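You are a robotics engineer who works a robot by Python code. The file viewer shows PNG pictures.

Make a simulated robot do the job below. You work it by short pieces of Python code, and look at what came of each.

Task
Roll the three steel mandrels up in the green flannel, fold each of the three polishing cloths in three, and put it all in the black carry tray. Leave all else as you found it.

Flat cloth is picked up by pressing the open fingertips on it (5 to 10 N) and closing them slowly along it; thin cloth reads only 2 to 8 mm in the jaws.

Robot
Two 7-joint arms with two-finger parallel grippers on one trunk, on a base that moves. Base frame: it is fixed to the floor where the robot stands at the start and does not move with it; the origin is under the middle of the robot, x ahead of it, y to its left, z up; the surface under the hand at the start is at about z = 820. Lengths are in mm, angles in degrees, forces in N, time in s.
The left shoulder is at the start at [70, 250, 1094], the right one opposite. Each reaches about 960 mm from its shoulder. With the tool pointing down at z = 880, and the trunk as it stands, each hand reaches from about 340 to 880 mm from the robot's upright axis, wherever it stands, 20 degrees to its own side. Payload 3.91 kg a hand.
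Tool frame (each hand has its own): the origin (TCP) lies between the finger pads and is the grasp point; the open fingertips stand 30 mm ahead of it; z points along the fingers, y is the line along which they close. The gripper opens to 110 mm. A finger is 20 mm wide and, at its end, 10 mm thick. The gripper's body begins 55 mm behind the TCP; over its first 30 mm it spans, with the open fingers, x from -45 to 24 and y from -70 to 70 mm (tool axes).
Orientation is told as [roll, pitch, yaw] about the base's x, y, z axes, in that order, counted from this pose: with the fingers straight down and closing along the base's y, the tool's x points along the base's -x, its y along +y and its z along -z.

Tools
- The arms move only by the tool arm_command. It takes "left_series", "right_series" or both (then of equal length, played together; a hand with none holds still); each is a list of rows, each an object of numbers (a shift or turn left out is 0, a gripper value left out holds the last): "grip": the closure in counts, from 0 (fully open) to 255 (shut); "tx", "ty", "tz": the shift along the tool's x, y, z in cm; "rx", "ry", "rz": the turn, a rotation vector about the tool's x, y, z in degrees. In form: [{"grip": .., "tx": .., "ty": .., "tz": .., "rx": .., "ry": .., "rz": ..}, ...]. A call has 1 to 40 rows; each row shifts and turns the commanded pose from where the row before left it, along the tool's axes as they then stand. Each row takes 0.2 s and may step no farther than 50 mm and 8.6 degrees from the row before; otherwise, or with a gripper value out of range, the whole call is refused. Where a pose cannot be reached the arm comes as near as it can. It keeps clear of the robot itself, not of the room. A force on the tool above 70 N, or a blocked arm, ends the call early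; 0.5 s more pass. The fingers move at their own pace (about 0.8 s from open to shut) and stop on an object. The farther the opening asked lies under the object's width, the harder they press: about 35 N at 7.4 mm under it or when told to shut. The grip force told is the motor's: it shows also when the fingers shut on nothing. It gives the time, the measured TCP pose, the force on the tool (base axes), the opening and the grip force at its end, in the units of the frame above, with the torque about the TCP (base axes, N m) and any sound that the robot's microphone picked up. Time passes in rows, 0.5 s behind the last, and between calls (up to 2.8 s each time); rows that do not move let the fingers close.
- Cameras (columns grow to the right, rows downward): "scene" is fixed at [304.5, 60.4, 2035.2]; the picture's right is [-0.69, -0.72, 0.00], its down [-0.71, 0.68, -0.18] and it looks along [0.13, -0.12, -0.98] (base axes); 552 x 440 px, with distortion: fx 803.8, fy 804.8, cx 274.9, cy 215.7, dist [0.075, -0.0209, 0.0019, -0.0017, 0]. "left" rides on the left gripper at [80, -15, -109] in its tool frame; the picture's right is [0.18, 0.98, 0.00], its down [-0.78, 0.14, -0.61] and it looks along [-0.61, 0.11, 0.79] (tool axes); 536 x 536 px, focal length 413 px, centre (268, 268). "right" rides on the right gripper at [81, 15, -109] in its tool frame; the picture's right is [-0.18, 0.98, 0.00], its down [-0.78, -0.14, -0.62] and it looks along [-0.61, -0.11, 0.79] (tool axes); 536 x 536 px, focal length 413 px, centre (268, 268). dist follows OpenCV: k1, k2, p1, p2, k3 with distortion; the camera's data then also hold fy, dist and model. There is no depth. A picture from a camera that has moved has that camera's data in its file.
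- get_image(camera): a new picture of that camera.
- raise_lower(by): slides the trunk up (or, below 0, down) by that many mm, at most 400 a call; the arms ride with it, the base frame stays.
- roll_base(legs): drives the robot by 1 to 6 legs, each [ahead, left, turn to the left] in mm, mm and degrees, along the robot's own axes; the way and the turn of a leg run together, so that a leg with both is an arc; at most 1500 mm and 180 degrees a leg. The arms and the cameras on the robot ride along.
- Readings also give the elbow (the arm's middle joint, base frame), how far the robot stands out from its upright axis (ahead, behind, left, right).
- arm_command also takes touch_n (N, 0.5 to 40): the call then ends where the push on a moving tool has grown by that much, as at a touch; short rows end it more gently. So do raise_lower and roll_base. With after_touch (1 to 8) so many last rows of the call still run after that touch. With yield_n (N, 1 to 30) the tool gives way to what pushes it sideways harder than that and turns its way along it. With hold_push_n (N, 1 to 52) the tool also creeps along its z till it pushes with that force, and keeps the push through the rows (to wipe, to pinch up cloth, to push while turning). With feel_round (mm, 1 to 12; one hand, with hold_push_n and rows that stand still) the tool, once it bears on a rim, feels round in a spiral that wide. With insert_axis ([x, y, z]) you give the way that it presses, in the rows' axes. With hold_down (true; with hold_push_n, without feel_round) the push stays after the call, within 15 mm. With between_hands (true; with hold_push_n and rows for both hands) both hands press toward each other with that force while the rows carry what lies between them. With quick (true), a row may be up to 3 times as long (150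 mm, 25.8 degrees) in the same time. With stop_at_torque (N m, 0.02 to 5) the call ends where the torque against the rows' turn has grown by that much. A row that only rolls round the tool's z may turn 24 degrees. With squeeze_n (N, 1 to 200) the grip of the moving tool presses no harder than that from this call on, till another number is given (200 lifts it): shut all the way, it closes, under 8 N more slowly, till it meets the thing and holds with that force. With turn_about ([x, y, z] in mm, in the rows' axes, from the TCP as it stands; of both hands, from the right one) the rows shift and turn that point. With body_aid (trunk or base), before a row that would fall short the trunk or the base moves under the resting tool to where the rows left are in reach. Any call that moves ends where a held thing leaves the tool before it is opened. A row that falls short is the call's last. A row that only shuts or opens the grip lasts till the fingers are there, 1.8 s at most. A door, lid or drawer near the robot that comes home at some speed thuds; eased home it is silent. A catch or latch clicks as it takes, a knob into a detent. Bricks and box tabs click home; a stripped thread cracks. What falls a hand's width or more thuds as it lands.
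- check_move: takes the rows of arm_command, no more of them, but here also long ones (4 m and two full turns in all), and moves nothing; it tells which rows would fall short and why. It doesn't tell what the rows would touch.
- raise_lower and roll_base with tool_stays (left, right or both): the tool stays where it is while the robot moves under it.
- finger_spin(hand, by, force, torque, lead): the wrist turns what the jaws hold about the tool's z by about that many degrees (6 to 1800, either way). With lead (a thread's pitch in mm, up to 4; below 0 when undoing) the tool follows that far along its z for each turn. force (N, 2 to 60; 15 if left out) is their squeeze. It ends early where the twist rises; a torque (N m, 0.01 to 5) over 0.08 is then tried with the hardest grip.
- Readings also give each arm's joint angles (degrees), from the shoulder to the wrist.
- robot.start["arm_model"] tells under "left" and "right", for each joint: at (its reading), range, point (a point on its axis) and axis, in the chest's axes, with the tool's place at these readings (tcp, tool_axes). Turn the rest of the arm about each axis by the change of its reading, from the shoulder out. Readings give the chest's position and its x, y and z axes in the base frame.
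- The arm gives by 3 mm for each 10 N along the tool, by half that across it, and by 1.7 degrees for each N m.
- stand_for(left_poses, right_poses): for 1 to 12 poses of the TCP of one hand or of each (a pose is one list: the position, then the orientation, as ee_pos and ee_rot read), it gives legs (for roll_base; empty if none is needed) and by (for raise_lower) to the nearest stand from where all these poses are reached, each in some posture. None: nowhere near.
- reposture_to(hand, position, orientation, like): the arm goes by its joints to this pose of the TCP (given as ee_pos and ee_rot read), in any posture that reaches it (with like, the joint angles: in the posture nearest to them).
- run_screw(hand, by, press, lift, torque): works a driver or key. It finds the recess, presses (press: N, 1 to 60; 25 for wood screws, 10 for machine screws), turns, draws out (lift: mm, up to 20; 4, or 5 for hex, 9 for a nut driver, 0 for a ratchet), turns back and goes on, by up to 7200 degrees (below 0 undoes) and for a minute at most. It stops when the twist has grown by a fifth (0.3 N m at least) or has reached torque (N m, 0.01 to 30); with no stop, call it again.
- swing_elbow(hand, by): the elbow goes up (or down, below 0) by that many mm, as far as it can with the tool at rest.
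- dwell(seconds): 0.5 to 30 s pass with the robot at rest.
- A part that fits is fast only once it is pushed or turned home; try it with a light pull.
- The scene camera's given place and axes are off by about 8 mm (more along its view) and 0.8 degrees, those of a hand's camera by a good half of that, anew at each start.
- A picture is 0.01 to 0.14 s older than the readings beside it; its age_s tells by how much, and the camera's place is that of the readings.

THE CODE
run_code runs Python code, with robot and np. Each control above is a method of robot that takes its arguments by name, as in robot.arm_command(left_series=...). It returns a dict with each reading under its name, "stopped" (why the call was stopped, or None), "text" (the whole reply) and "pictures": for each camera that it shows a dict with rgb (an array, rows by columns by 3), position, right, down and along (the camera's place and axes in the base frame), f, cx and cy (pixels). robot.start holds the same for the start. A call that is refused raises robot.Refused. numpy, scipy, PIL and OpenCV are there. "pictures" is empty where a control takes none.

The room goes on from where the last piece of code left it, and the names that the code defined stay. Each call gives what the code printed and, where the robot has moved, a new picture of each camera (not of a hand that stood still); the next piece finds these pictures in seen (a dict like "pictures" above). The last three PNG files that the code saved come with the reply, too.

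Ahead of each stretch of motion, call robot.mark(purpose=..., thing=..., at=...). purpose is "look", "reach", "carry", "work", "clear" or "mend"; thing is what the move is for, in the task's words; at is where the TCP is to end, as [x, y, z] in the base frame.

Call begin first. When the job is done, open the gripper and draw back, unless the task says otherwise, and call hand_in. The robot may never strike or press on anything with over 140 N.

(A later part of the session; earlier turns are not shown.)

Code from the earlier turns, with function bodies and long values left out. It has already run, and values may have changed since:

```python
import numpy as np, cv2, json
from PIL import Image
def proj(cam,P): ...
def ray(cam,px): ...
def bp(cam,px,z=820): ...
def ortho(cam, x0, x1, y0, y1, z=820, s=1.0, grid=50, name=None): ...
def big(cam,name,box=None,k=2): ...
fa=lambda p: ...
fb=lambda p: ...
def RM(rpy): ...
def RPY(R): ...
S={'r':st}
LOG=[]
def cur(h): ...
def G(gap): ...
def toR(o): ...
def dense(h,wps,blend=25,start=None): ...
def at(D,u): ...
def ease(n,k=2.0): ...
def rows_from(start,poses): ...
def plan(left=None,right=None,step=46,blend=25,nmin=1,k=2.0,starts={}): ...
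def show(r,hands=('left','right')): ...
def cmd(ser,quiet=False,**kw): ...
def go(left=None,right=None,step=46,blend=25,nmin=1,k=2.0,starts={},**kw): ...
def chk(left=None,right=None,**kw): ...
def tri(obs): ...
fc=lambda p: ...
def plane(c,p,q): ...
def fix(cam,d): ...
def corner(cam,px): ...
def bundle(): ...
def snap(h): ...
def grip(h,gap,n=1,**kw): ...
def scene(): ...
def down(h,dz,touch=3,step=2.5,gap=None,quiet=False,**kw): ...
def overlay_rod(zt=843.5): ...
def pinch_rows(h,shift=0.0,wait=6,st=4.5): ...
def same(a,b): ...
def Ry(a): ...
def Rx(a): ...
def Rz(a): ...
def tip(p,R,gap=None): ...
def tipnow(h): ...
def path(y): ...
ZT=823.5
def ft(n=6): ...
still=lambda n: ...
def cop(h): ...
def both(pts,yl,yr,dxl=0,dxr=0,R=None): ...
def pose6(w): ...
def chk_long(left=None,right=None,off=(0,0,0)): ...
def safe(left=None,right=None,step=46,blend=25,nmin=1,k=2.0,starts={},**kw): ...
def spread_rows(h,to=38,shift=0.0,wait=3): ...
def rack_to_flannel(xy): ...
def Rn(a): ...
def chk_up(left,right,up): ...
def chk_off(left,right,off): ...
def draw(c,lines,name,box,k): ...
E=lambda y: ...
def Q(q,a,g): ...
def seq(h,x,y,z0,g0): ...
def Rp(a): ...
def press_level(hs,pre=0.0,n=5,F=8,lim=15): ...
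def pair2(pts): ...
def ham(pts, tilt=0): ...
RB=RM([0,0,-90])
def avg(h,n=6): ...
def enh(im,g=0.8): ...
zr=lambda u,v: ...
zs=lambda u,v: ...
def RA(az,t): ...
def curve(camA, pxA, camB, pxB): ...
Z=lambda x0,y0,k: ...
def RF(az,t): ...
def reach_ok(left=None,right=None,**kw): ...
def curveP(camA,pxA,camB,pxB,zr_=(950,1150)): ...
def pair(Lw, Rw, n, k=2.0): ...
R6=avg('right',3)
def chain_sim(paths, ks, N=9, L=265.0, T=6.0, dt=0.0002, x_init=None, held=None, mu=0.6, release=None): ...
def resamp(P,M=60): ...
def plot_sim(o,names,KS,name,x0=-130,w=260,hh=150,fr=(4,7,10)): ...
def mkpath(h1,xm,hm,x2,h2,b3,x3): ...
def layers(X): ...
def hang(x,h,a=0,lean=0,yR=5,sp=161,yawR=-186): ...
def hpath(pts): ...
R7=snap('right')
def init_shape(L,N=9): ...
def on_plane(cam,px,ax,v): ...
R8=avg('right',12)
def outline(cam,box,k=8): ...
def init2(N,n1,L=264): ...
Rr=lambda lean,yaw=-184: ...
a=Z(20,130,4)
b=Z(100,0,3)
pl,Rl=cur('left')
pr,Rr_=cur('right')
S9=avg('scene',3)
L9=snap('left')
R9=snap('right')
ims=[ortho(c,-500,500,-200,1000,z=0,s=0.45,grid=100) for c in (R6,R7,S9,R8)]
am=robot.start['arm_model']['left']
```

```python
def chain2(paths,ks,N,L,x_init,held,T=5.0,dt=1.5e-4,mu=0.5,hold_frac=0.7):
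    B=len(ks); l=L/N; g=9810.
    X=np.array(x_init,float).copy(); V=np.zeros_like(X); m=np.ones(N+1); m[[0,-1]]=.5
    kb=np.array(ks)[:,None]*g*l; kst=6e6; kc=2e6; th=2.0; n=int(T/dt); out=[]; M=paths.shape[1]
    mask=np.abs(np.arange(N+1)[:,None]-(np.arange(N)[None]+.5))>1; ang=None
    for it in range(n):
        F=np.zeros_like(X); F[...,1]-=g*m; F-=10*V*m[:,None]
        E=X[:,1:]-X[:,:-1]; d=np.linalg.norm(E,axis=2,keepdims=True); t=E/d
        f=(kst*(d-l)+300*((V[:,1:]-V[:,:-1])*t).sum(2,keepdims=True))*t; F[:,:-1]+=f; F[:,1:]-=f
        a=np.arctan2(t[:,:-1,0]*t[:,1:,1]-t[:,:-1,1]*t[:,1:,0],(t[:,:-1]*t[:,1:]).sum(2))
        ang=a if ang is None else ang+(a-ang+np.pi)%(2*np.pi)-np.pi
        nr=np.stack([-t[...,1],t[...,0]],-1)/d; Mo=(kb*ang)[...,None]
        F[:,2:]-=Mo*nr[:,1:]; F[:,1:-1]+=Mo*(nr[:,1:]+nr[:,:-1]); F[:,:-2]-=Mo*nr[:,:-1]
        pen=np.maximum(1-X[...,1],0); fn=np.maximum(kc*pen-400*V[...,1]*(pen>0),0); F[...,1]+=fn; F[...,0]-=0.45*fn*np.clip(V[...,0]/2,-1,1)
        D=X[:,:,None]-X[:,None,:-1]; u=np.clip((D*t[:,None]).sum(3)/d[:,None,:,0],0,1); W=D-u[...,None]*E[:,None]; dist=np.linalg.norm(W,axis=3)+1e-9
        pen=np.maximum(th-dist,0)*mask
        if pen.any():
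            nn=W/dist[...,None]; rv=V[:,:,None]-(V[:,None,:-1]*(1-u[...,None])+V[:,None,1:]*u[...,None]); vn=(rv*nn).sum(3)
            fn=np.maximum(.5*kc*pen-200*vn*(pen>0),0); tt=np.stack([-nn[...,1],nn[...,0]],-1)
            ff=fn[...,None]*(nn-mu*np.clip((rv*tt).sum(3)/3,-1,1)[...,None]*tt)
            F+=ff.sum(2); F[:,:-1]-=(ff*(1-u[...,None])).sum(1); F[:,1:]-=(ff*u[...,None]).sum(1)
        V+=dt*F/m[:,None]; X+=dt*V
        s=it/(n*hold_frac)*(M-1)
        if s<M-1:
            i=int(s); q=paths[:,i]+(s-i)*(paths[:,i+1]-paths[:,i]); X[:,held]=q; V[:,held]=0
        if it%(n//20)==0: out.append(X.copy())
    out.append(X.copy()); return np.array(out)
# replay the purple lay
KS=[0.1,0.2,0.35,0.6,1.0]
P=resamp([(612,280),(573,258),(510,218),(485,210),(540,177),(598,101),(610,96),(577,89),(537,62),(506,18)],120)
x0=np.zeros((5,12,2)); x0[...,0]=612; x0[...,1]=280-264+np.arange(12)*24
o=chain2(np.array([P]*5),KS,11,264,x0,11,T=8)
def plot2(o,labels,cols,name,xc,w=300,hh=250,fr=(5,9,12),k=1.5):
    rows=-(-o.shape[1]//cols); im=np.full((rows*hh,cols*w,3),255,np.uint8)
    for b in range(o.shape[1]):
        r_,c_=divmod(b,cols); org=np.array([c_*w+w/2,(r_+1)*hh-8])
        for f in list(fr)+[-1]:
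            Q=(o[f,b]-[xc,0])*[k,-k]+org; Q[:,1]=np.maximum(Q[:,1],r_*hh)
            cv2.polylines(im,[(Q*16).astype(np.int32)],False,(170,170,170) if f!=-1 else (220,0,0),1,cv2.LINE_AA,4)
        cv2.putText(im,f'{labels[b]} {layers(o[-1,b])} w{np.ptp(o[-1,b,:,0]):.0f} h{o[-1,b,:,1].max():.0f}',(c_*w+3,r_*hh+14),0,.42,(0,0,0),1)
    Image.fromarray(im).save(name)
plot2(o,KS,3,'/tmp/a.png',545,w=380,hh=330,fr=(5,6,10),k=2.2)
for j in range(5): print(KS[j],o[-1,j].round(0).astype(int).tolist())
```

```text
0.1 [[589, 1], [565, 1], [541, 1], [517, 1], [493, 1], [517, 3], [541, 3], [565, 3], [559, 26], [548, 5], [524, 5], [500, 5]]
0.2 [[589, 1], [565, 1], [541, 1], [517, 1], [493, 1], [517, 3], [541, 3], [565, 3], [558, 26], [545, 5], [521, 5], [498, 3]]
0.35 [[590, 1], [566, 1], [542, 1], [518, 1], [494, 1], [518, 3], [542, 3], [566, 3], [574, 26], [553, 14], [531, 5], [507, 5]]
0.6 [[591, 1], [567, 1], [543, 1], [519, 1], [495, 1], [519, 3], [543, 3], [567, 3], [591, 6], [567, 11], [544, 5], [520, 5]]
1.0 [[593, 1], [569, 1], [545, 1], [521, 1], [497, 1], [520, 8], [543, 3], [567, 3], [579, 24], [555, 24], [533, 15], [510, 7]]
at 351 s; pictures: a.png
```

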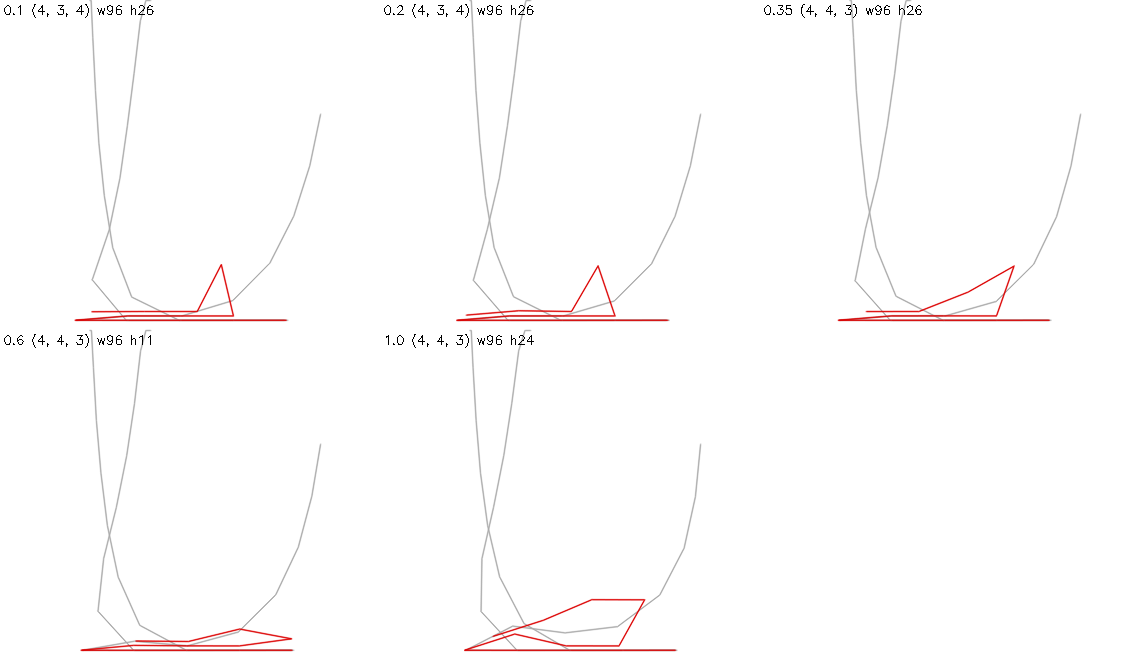

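```python
KS=[0.3,0.6,0.9,1.3]
X0=np.array([(i*23,1) for i in range(6)]+[(116.5,23.9)]+[(118+i*23,1) for i in range(3)],float)
PA={'arc':[X0[6],(112,52),(92,67),(69,71),(40,64),(16,45),(3,16)],
    'arc+':[X0[6],(110,55),(88,72),(62,76),(30,68),(5,46),(-6,16)],
    'high':[X0[6],(108,58),(85,80),(50,84),(15,68),(-6,40),(-10,14)],
    'low':[X0[6],(105,48),(85,58),(60,60),(35,54),(12,38),(0,14)]}
ps=np.array([resamp(p) for p in PA.values() for k in KS]); ks=[k for p in PA for k in KS]
o=chain2(ps,ks,9,207,np.repeat(X0[None],len(ks),0),6,T=4)
plot2(o,[f'{n} {k}' for n in PA for k in KS],4,'/tmp/a.png',60,w=300,hh=180,fr=(5,9,13),k=1.6)
for b in range(16): print(o[-1,b,0,0].round(),o[-1,b,3,0].round(),o[-1,b,6,0].round(),o[-1,b,9,0].round(),end=' | ')
```

```text
-2.0 67.0 -1.0 67.0 | -4.0 65.0 -3.0 64.0 | -7.0 62.0 -5.0 58.0 | -6.0 63.0 -2.0 55.0 | -14.0 55.0 -14.0 55.0 | -11.0 58.0 -11.0 56.0 | -11.0 58.0 -10.0 54.0 | -11.0 58.0 -7.0 51.0 | 3.0 41.0 -18.0 39.0 | -7.0 17.0 -9.0 59.0 | -7.0 62.0 -5.0 58.0 | -8.0 17.0 -11.0 55.0 | -3.0 66.0 -3.0 66.0 | -4.0 65.0 -3.0 64.0 | -8.0 61.0 -6.0 57.0 | -11.0 58.0 -7.0 51.0 |
at 351 s; pictures: a.png
```

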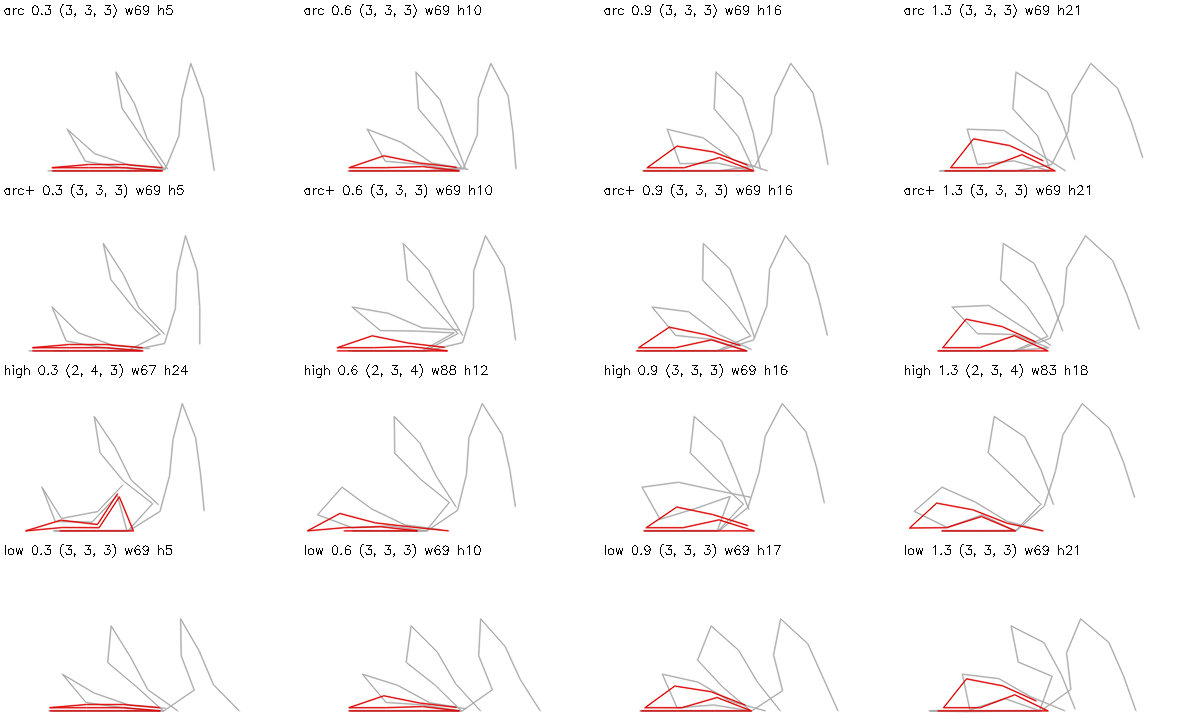

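```python
off=np.array([30,350,0.])
def two(x,yl,yr,h,a): return [tip([x,yl,ZT+h],RA(0,a))],[tip([x,yr,ZT+h],RA(0,a))]
for nm,seq in {'white':[(487,537,313,0,0),(563,537,313,50,-12),(612,537,313,15,-22)],'pink':[(834,508,286,0,0),(766,508,286,50,15),(717,508,286,15,30)]}.items():
    L=[];Rr=[]
    for s in seq: a,b=two(*s); L+=a; Rr+=b
    print(nm,chk_off(L,Rr,off))
```

```text
white every row is in reach
pink every row is in reach
at 351 s; pictures: scene
```

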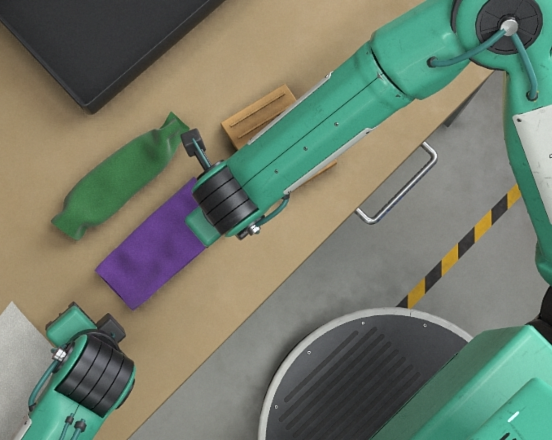

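```python
robot.mark(purpose="reach", thing="white polishing cloth", at=[490,545,945])
r=robot.roll_base(legs=[[28,350,0]]); S['r']=r; print([l for l in r['text'].split('\n') if 'robot x' in l or 'stop' in l or 'sound' in l], r['stopped'])
print(cur('left')[0],cur('right')[0])
r=safe(left=[tip([492,545,ZT+95],RB,48)],right=[tip([492,313,ZT+95],RB,48)],step=40)
LW=avg('left',4); RW=avg('right',4); SW=avg('scene',3)
o1=ortho(LW,380,680,400,640,z=823,s=2.4); o2=ortho(RW,380,680,200,440,z=823,s=2.4); Image.fromarray(np.hstack([o1,o2])).save('/tmp/a.png')
```

```text
['robot x, y, heading: [35.7, 343.8, -0.0]', 'stops so far: 1, the hardest at 115 N'] None
[533.4 566.5 937.4] [533.6 316.1 925.9]
t 357.0 stopped None
  left [492.5, 546.4, 947.4] [0.6, 0.0, -89.9] F [-0.3, -0.5, -0.2] T [0.06, -0.04, 0.01] gap 47.8 0.2 J [102.5, 51.7, -96.3, 125.5, 97.6, -88.2, -16.5]
  right [492.0, 314.5, 948.2] [0.1, -0.4, -90.0] F [0.4, -0.1, 0.0] T [0.02, 0.06, 0.0] gap 47.5 0.1 J [119.5, 20.1, -114.0, 115.2, -69.2, 68.2, -4.9]
   left joints allow a turn about the tool's z of: [150.0, -190.0] | right joints allow a turn about the tool's z of: [210.0, -170.0] | stops so far: 1, the hardest at 115 N
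at 357 s; pictures: scene, right, left, a.png
```

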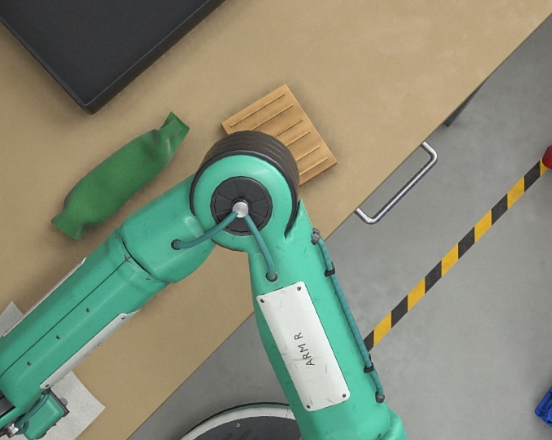

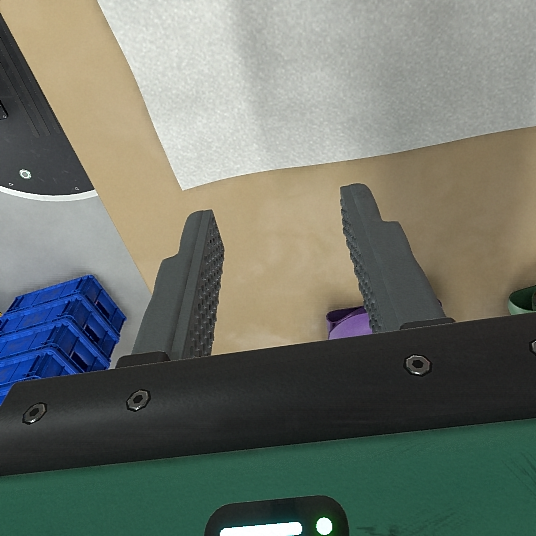

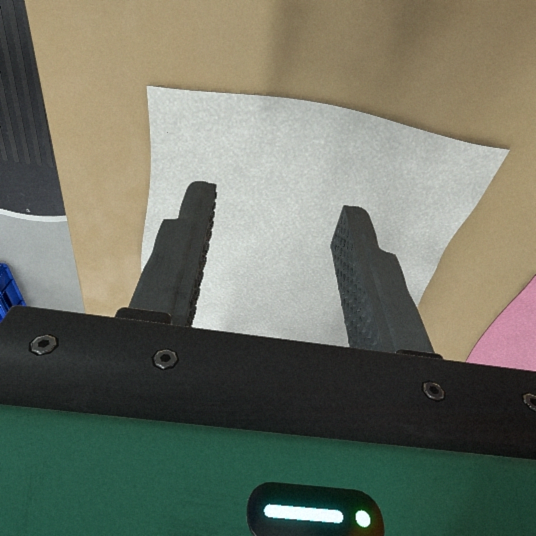

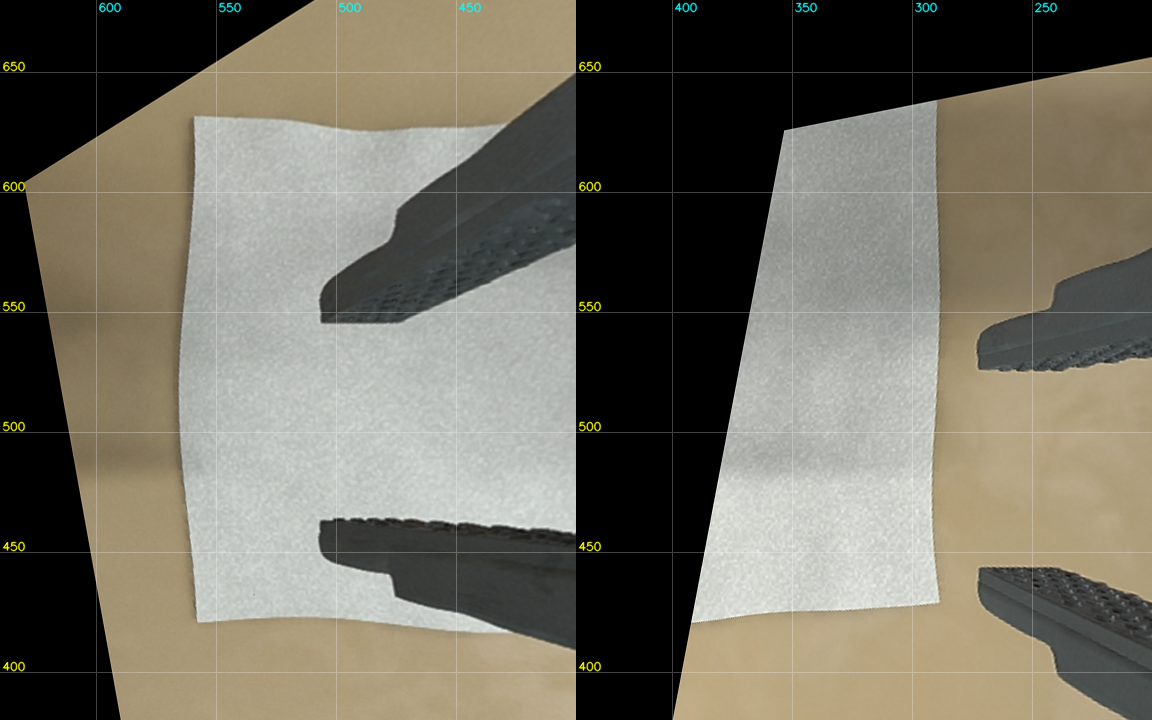

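```python
robot.mark(purpose="reach", thing="white polishing cloth, at its near third line", at=[491.5,541,853])
r=safe(left=[tip([491.5,541,ZT+25],RB,42),tip([491.5,541,ZT+4],RB,42)],right=[tip([498,314,ZT+27],RB,42),tip([498,314,ZT+5],RB,42)],step=30,k=3)
robot.mark(purpose="work", thing="white polishing cloth: pinch up a ridge along the third line", at=[511,541,853])
r=press_level(['left','right'],pre=3.0,n=5,F=8); show(r,['left','right'])
```

```text
t 358.8 stopped None
  left [491.2, 540.9, 857.9] [0.5, 0.0, -89.9] F [-0.4, -0.5, -0.2] T [0.06, -0.07, 0.01] gap 40.8 0.0 J [94.7, 50.3, -102.4, 125.6, 86.6, -81.0, -14.5]
  right [498.5, 314.4, 858.9] [0.4, -0.2, -90.0] F [0.4, 0.2, -0.2] T [-0.03, 0.07, 0.01] gap 41.5 0.0 J [112.6, 17.2, -120.7, 114.5, -78.9, 60.6, -1.4]
   left joints allow a turn about the tool's z of: [150.0, -180.0] | right joints allow a turn about the tool's z of: [190.0, -170.0] | stops so far: 1, the hardest at 115 N
cop {'left': np.float64(-12.967757923183132), 'right': np.float64(-10.116797794391333)} [7.2, 7.2] [852.1, 853.8]
cop {'left': np.float64(-12.967757923183132), 'right': np.float64(-10.116797794391333)}
t 360.4 stopped None
  left [491.8, 540.9, 852.1] [0.3, 0.1, -89.9] F [0.8, -0.6, 7.2] T [0.11, 0.07, 0.0] gap 40.7 0.1 J [93.9, 50.1, -102.6, 125.2, 86.0, -80.7, -14.7]
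  right [498.4, 314.4, 853.8] [0.6, -0.3, -90.0] F [1.4, -1.7, 7.2] T [-0.11, 0.03, 0.01] gap 41.6 0.2 J [112.0, 16.9, -121.1, 114.3, -79.6, 60.4, -1.0]
   left joints allow a turn about the tool's z of: [150.0, -180.0] | right joints allow a turn about the tool's z of: [190.0, -170.0] | stops so far: 1, the hardest at 115 N
at 360 s; pictures: scene, right, left
```

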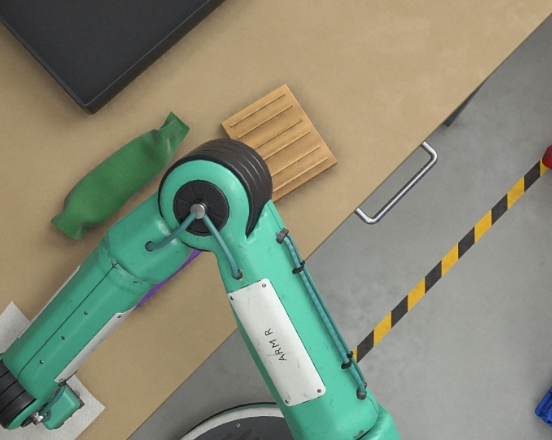

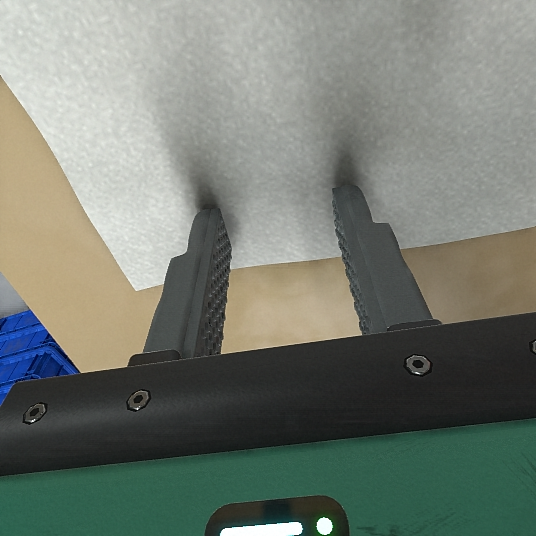

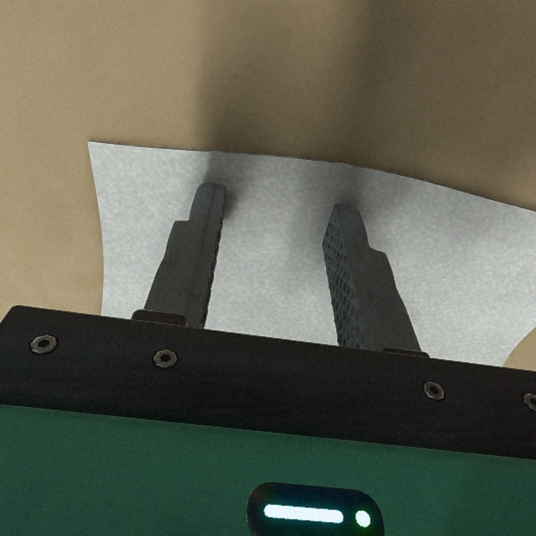

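```python
r=cmd(same(pinch_rows('left',shift=1,wait=0,st=3.5),pinch_rows('right',shift=1,wait=0,st=3.5)),hold_push_n=8)
```

```text
t 363.2 stopped None
  left [508.3, 540.4, 852.3] [0.1, 0.0, -90.0] F [-3.7, -0.3, 6.7] T [0.07, 0.05, 0.03] gap 4.6 4.2 J [93.6, 49.1, -102.1, 122.0, 86.8, -80.7, -17.0]
  right [515.2, 314.9, 854.9] [0.0, -0.1, -90.1] F [-2.1, 0.4, 9.9] T [-0.06, 0.1, -0.02] gap 7.2 17.5 J [111.1, 17.3, -120.6, 111.2, -78.1, 61.3, -4.6]
   left joints allow a turn about the tool's z of: [150.0, -190.0] | right joints allow a turn about the tool's z of: [190.0, -160.0] | stops so far: 1, the hardest at 115 N
at 363 s; pictures: scene, right, left
```

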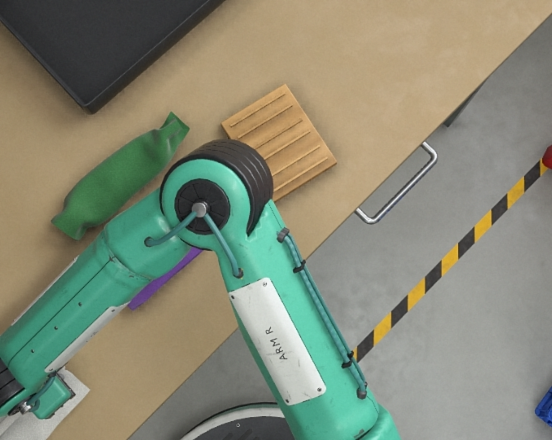

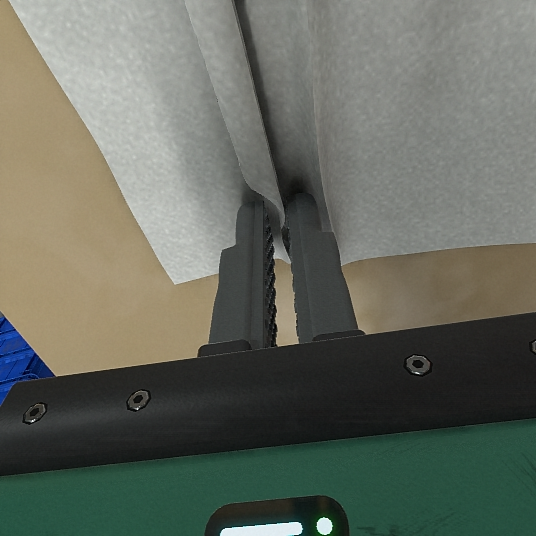

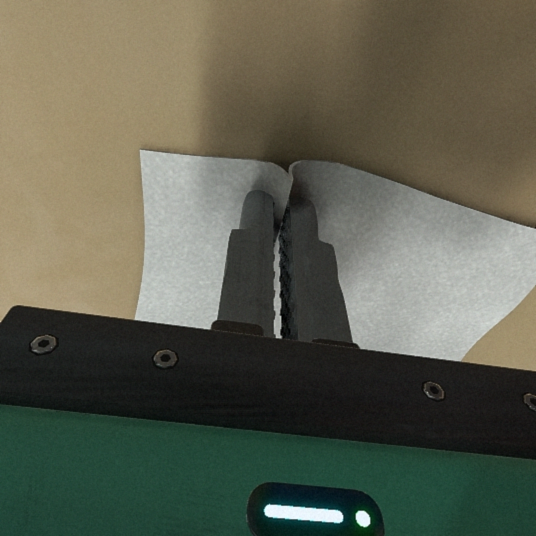

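```python
r=robot.dwell(seconds=0.5); S['r']=r; show(r,['left','right'])
LW=avg('left',4); RW=avg('right',4)
def con(im,lo=40,hi=220): return np.clip((im.astype(float)-lo)*255/(hi-lo),0,255).astype(np.uint8)
a=cv2.resize(LW['rgb'][120:330,190:380],None,fx=4,fy=4,interpolation=cv2.INTER_CUBIC); b=cv2.resize(RW['rgb'][100:310,180:370],None,fx=4,fy=4,interpolation=cv2.INTER_CUBIC)
Image.fromarray(con(np.hstack([a,b]),20,200)).save('/tmp/a.png')
o1=ortho(LW,380,680,400,640,z=823,s=2.4); o2=ortho(RW,380,680,200,440,z=823,s=2.4); Image.fromarray(np.hstack([o1,o2])).save('/tmp/b.png')
```

```text
t 363.7 stopped None
  left [508.2, 540.4, 852.2] [0.1, 0.0, -90.0] F [-3.6, -0.5, 7.2] T [0.1, 0.09, 0.03] gap 4.6 4.5 J [93.6, 49.1, -102.1, 122.1, 86.7, -80.7, -17.0]
  right [515.2, 314.9, 854.9] [0.0, -0.1, -90.1] F [-2.1, 0.7, 9.1] T [-0.04, 0.12, -0.02] gap 7.2 17.3 J [111.1, 17.3, -120.6, 111.2, -78.2, 61.3, -4.5]
   stops so far: 1, the hardest at 115 N
at 364 s; pictures: scene, a.png, b.png
```

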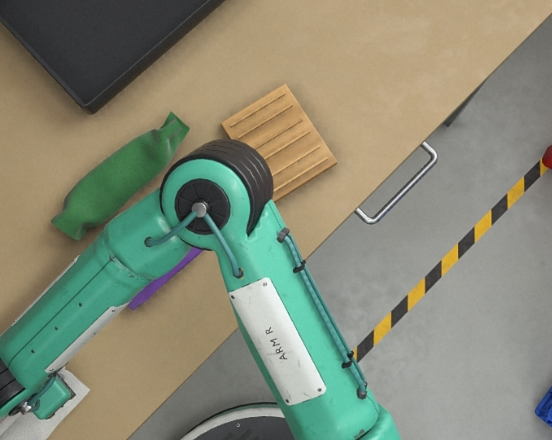

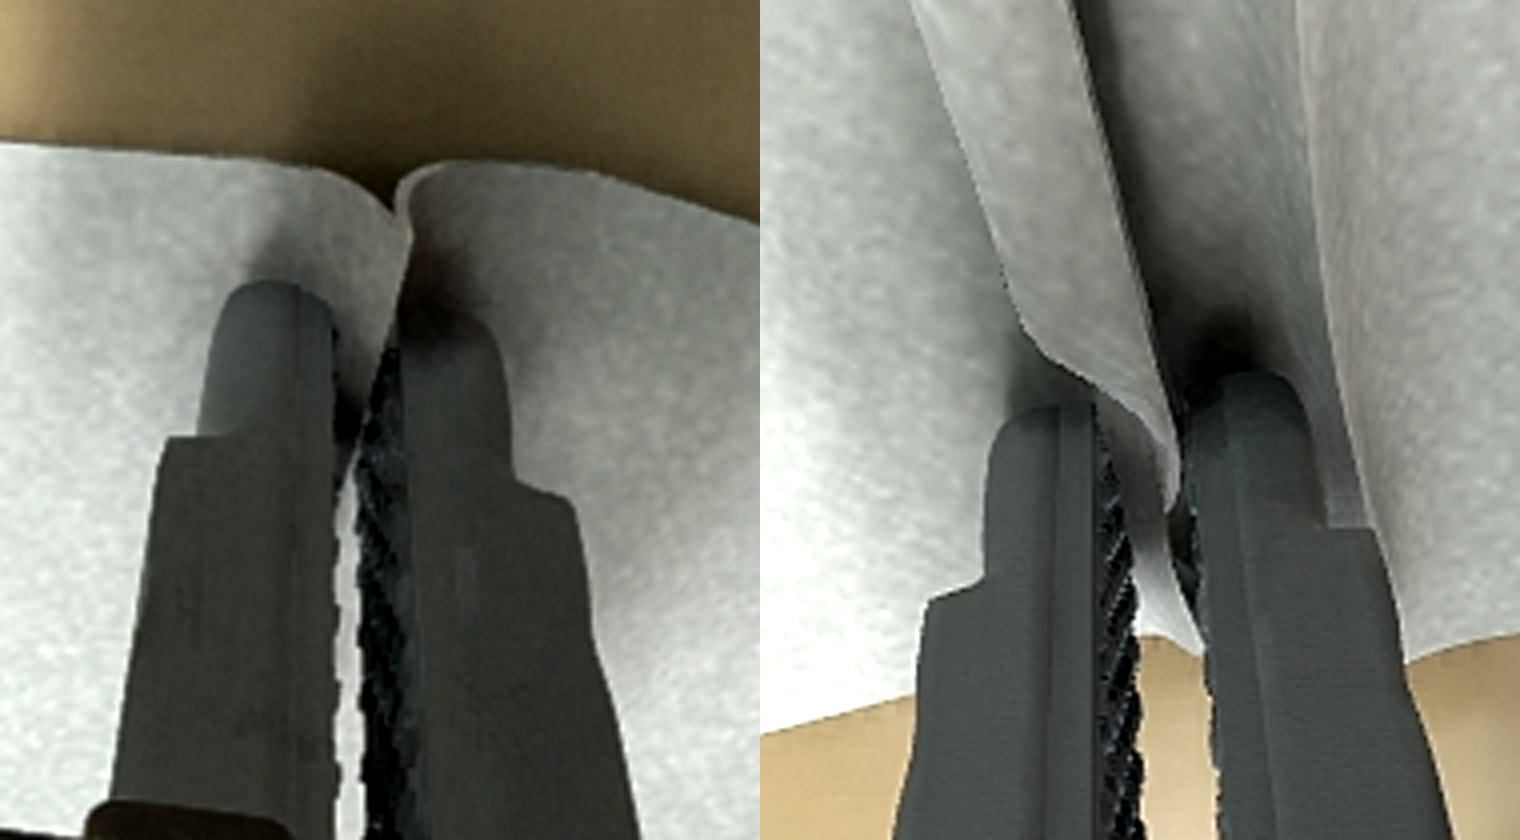

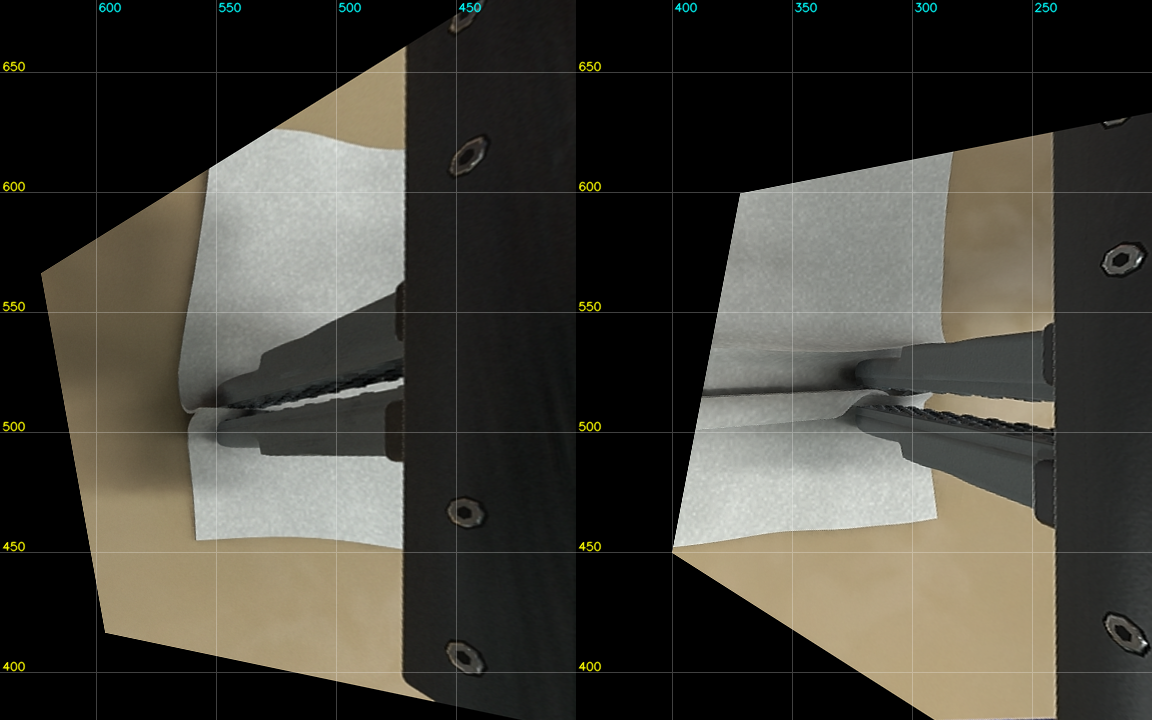

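```python
print(LOG[-1]['text'][:300]); print(pinch_rows('left',shift=1,wait=0,st=3.5))
r=cmd({h+'_series':[dict(grip=255),dict(tz=0.0)] for h in ('left','right')})
```

```text
time: 363.2
left_ee_pos: [508.3, 540.4, 852.3]
left_ee_rot: [0.1, 0.0, -90.0]
left_ft_force: [-3.7, -0.3, 6.7]
left_mean force: [-4.17, -0.87, 8.13]
left_torque: [0.07, 0.05, 0.03]
left_finger_gap: 4.6
left_finger_force: 4.2
left_joint angles: [93.6, 49.1, -102.1, 122.0, 86.8, -80.7, -17.0]
left_elb
[{'grip': 223.0, 'ty': np.float64(-0.47000000000000003)}, {'grip': 255, 'ty': np.float64(0.225)}, {'ty': np.float64(0.225)}, {'tz': 0.0}, {'tz': 0.0}]
t 364.2 stopped None
  left [508.2, 540.4, 852.2] [0.1, 0.0, -90.0] F [-3.7, -0.3, 7.3] T [0.08, 0.06, 0.03] gap 4.6 4.4 J [93.6, 49.1, -102.1, 122.1, 86.7, -80.7, -17.0]
  right [515.2, 314.9, 854.9] [0.0, -0.1, -90.1] F [-2.1, 0.8, 9.0] T [-0.06, 0.12, -0.02] gap 7.2 17.5 J [111.1, 17.3, -120.6, 111.3, -78.2, 61.3, -4.5]
   left joints allow a turn about the tool's z of: [150.0, -190.0] | right joints allow a turn about the tool's z of: [190.0, -160.0] | stops so far: 1, the hardest at 115 N
at 364 s; pictures: scene
```

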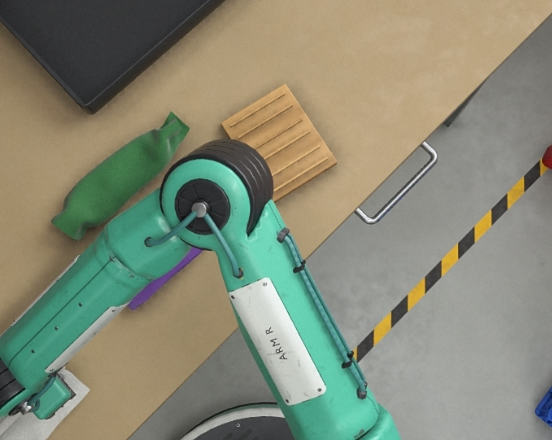

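```python
r=cmd({h+'_series':[dict(grip=255),dict(tz=0.0),dict(tz=0.0)] for h in ('left','right')},squeeze_n=30)
print([l for l in r['text'].split('\n') if not l.startswith(('left_','right_','chest','robot','stands','trunk'))])
```

```text
t 364.9 stopped None
  left [508.2, 540.4, 852.2] [0.0, -0.1, -90.0] F [-2.9, -1.1, 6.9] T [0.08, 0.02, 0.03] gap 2.3 32.4 J [93.6, 49.2, -102.1, 122.0, 86.9, -80.7, -17.1]
  right [515.2, 314.4, 854.9] [0.0, 0.3, -90.1] F [-3.3, -0.6, 9.3] T [0.02, 0.14, 0.01] gap 2.8 34.7 J [111.0, 17.5, -120.6, 111.4, -78.3, 61.0, -4.5]
   left joints allow a turn about the tool's z of: [150.0, -190.0] | right joints allow a turn about the tool's z of: [190.0, -160.0] | stops so far: 1, the hardest at 115 N
['time: 364.9', "left joints allow a turn about the tool's z of: [150.0, -190.0]", "right joints allow a turn about the tool's z of: [190.0, -160.0]", 'stops so far: 1, the hardest at 115 N']
at 365 s; pictures: scene, right
```

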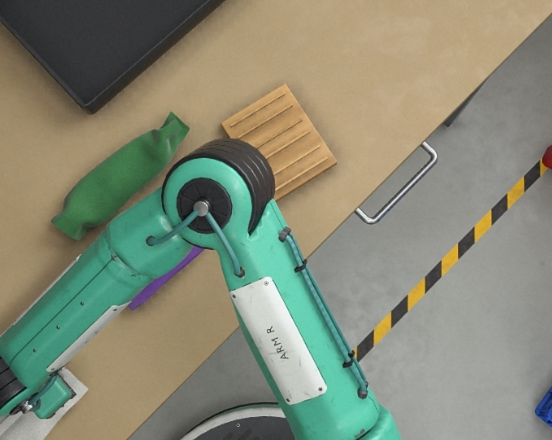

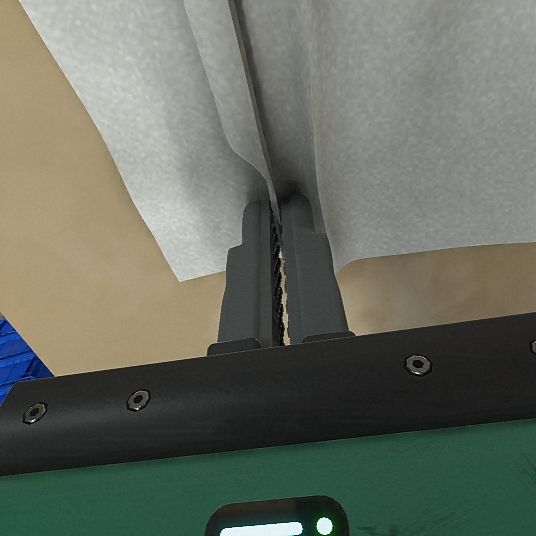

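```python
def arc(x3,y,rad,sgn,hend,tilt,n=6,h0=0):
    W=[]
    for i,th in enumerate(np.linspace(0,np.pi-np.arcsin(hend/rad),n+1)[1:]):
        W.append(tip([x3-sgn*rad*np.cos(th),y,ZT+h0+rad*np.sin(th)],RA(0,-sgn*tilt*(i+1)/n)))
    return W
robot.mark(purpose="work", thing="white polishing cloth: fold in three", at=[622,541,860])
ser,d=pair(arc(561,541.5,51,1,10,22),arc(569,313.5,54,1,10,22,h0=1.5),16,k=2.5); t=robot.check_move(**ser)['text']; print(t)
if 'every row is in reach' in t:
    r=cmd(ser)
    LW=avg('left',3); RW=avg('right',3)
    o1=ortho(LW,480,720,400,640,z=827,s=2.4); o2=ortho(RW,480,720,200,440,z=827,s=2.4); Image.fromarray(np.hstack([o1,o2])).save('/tmp/b.png')
```

```text
every row is in reach
t 368.4 stopped None
  left [622.6, 541.2, 859.6] [-21.2, 0.1, -89.9] F [-0.1, -0.8, 0.0] T [0.0, -0.06, 0.03] gap 2.3 32.2 J [91.1, 35.8, -99.3, 86.5, 107.4, -94.9, -39.7]
  right [634.7, 314.1, 862.8] [-21.1, -0.5, -90.0] F [1.3, 0.8, 4.9] T [-0.14, -0.04, 0.06] gap 2.8 34.6 J [100.1, 12.1, -114.3, 74.4, -56.5, 84.1, -36.0]
   left joints allow a turn about the tool's z of: [130.0, -230.0] | right joints allow a turn about the tool's z of: [220.0, -140.0] | stops so far: 1, the hardest at 115 N
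at 368 s; pictures: scene, right, left, b.png
```

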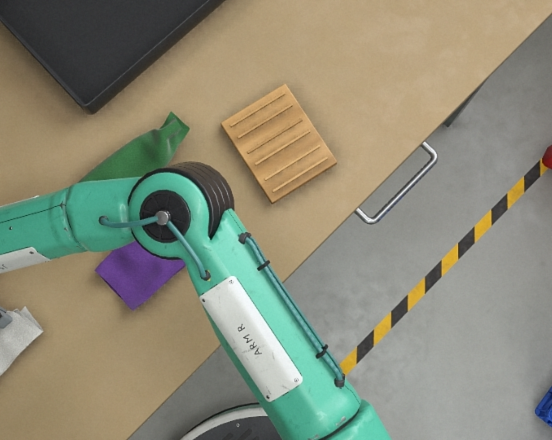

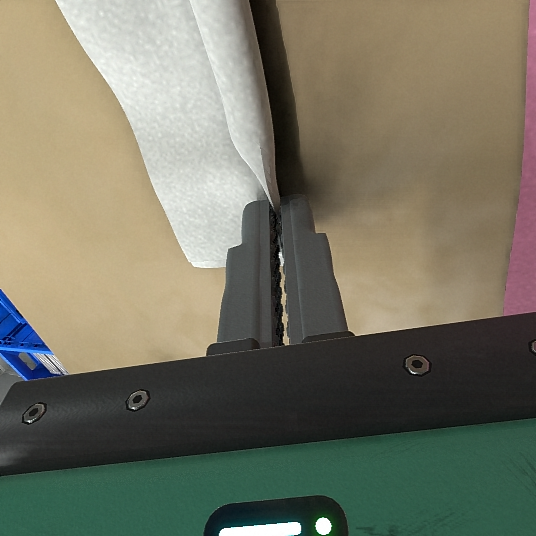

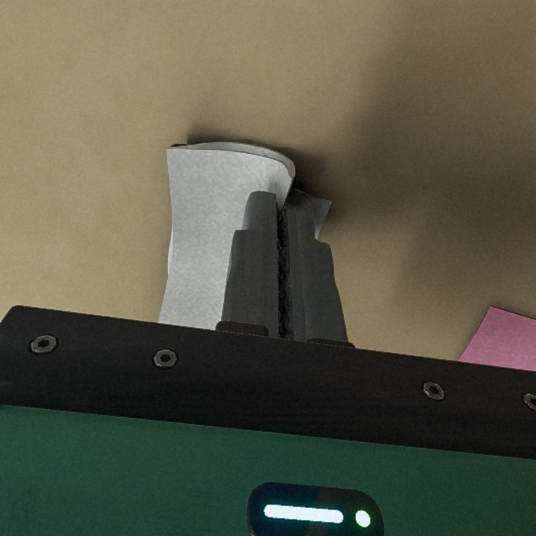

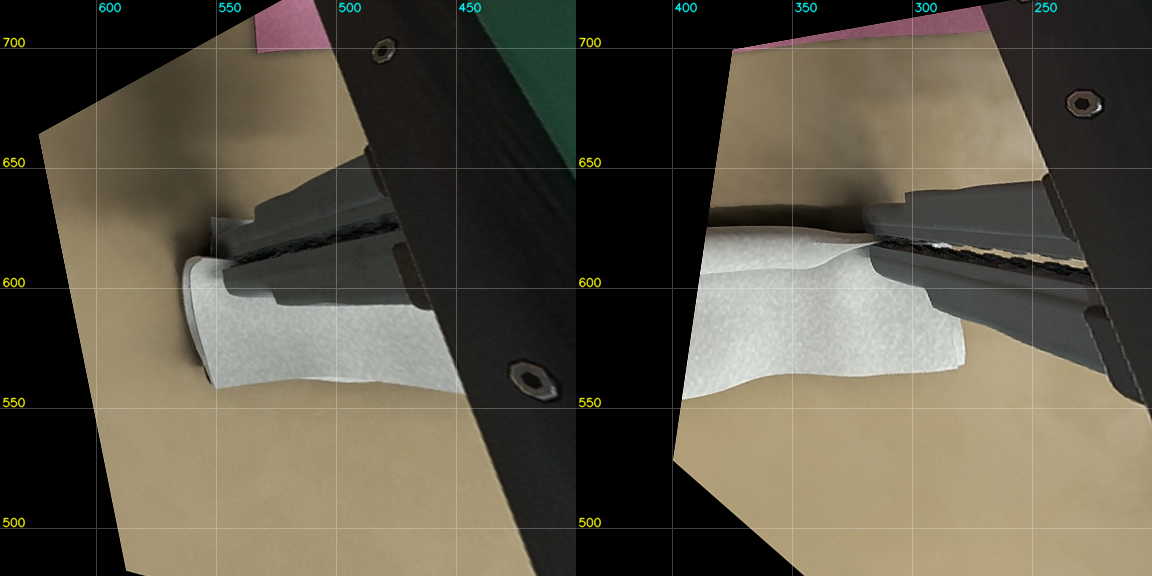

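```python
robot.mark(purpose="clear", thing="white polishing cloth, folded in three", at=[660,535,945])
tl,tr=tipnow('left'),tipnow('right'); R22=RA(0,-21)
r=safe(left=[tip(tl+[3,0,4],R22,14),tip(tl+[7,0,8],R22,20)],right=[tip(tr+[3,0,3],R22,14),tip(tr+[7,0,7],R22,20)],step=5,blend=3,squeeze_n=200,quiet=True)
r=safe(left=[tip(tl+[16,0,35],RA(0,-16),30),tip([660,535,ZT+95],RA(0,-6),40)],right=[tip(tr+[16,0,35],RA(0,-16),30),tip([668,305,ZT+95],RA(0,-6),40)],step=25,blend=12)
LW=avg('left',3); RW=avg('right',3)
o1=ortho(LW,500,800,400,640,z=827,s=2.4); o2=ortho(RW,500,800,200,440,z=827,s=2.4); Image.fromarray(np.hstack([o1,o2])).save('/tmp/b.png')
```

```text
t 371.4 stopped None
  left [662.3, 535.7, 949.0] [-5.6, -0.5, -90.0] F [-0.4, -0.2, -0.4] T [0.02, -0.04, 0.02] gap 39.4 0.0 J [99.0, 36.6, -95.8, 89.0, 101.8, -92.6, -38.0]
  right [669.9, 304.4, 949.1] [-5.4, 0.2, -89.9] F [0.1, -0.3, -0.1] T [0.02, 0.02, 0.01] gap 38.8 0.1 J [110.1, 14.9, -113.6, 79.2, -62.4, 79.5, -33.6]
   left joints allow a turn about the tool's z of: [130.0, -210.0] | right joints allow a turn about the tool's z of: [220.0, -140.0] | stops so far: 1, the hardest at 115 N
at 371 s; pictures: scene, right, left, b.png
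```

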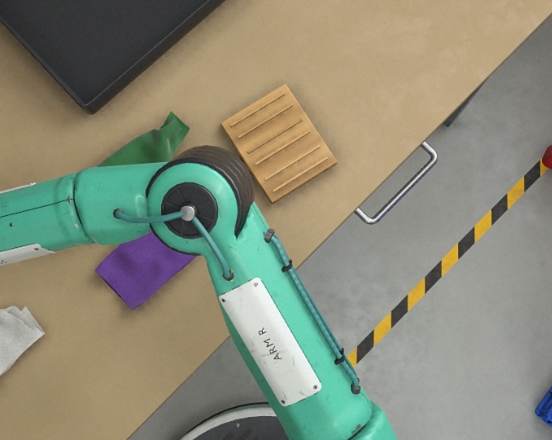

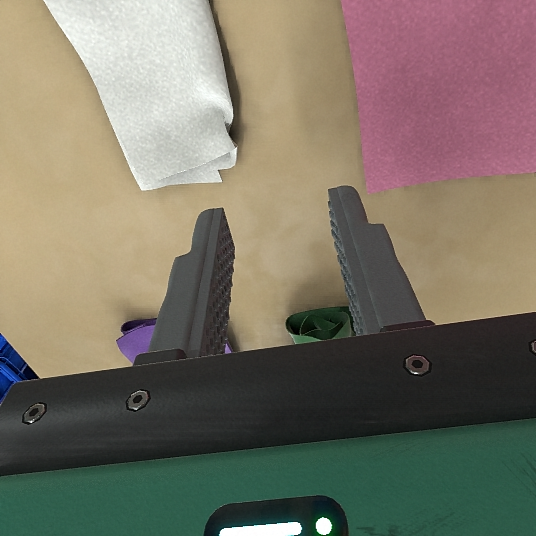

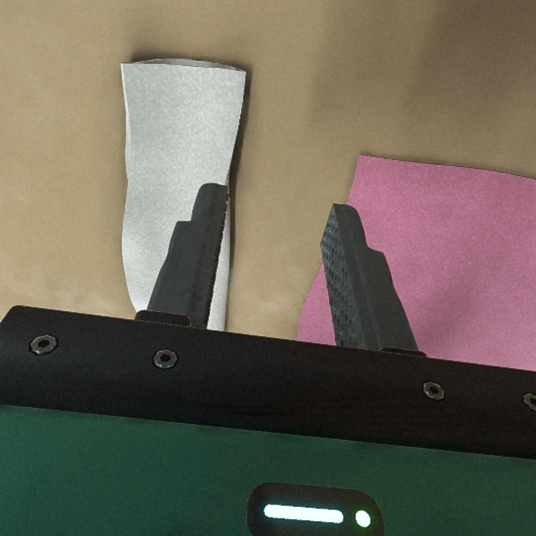

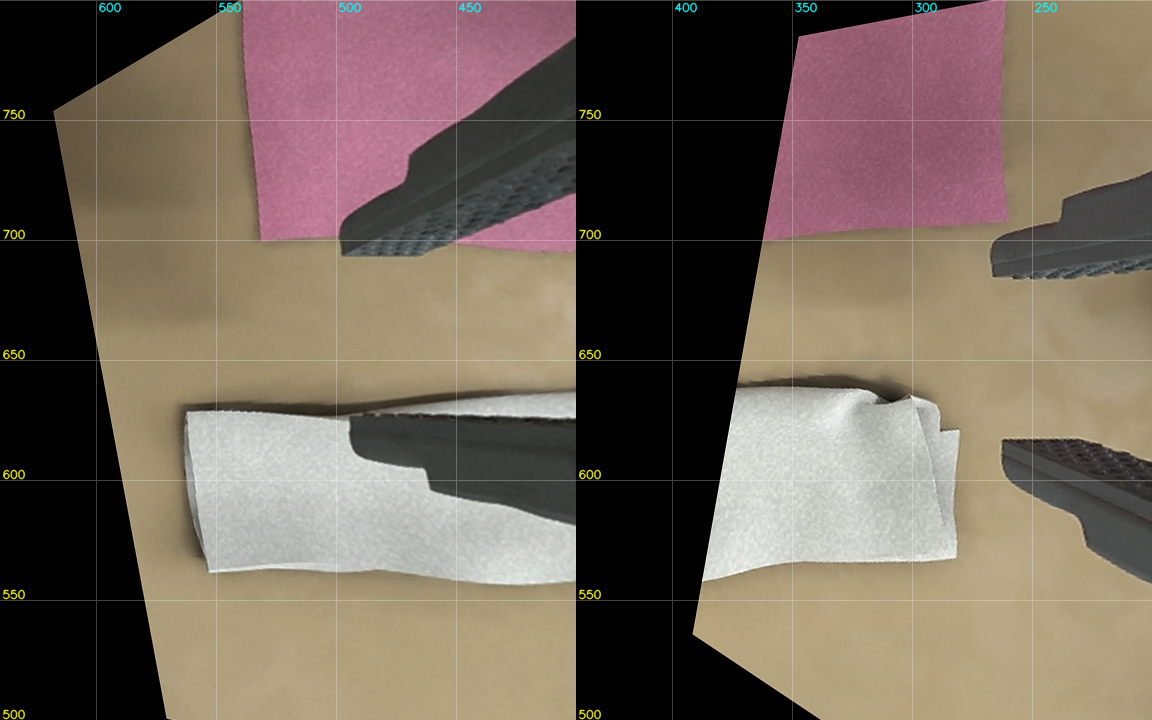

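```python
print(chk_off([tip([839,513,ZT+80],RB),tip([839,513,ZT],RB)],[tip([847,287,ZT+80],RB),tip([847,287,ZT],RB)],np.zeros(3)))
robot.mark(purpose="reach", thing="pink polishing cloth, at its far third line", at=[839,513,933])
r=safe(left=[tip([835,513,ZT+80],RB,42)],right=[tip([842,287,ZT+80],RB,42)],step=40)
LP=avg('left',3); RP=avg('right',3)
o1=ortho(LP,660,960,380,620,z=823,s=2.4); o2=ortho(RP,660,960,180,420,z=823,s=2.4); Image.fromarray(np.hstack([o1,o2])).save('/tmp/b.png')
```

```text
every row is in reach
t 373.8 stopped None
  left [835.3, 512.9, 934.4] [0.4, 0.2, -90.0] F [-0.4, -0.3, -0.1] T [0.02, -0.06, 0.0] gap 42.2 0.1 J [95.2, 14.3, -96.3, 43.3, 96.6, -89.8, -61.2]
  right [842.3, 287.3, 934.9] [0.4, -0.1, -90.0] F [0.3, 0.1, -0.1] T [-0.01, 0.05, 0.0] gap 41.8 0.0 J [98.2, -3.4, -113.8, 26.3, -65.0, 86.5, -62.8]
   left joints allow a turn about the tool's z of: [110.0, -230.0] | right joints allow a turn about the tool's z of: [240.0, -110.0] | stops so far: 1, the hardest at 115 N
at 374 s; pictures: scene, right, left, b.png
```

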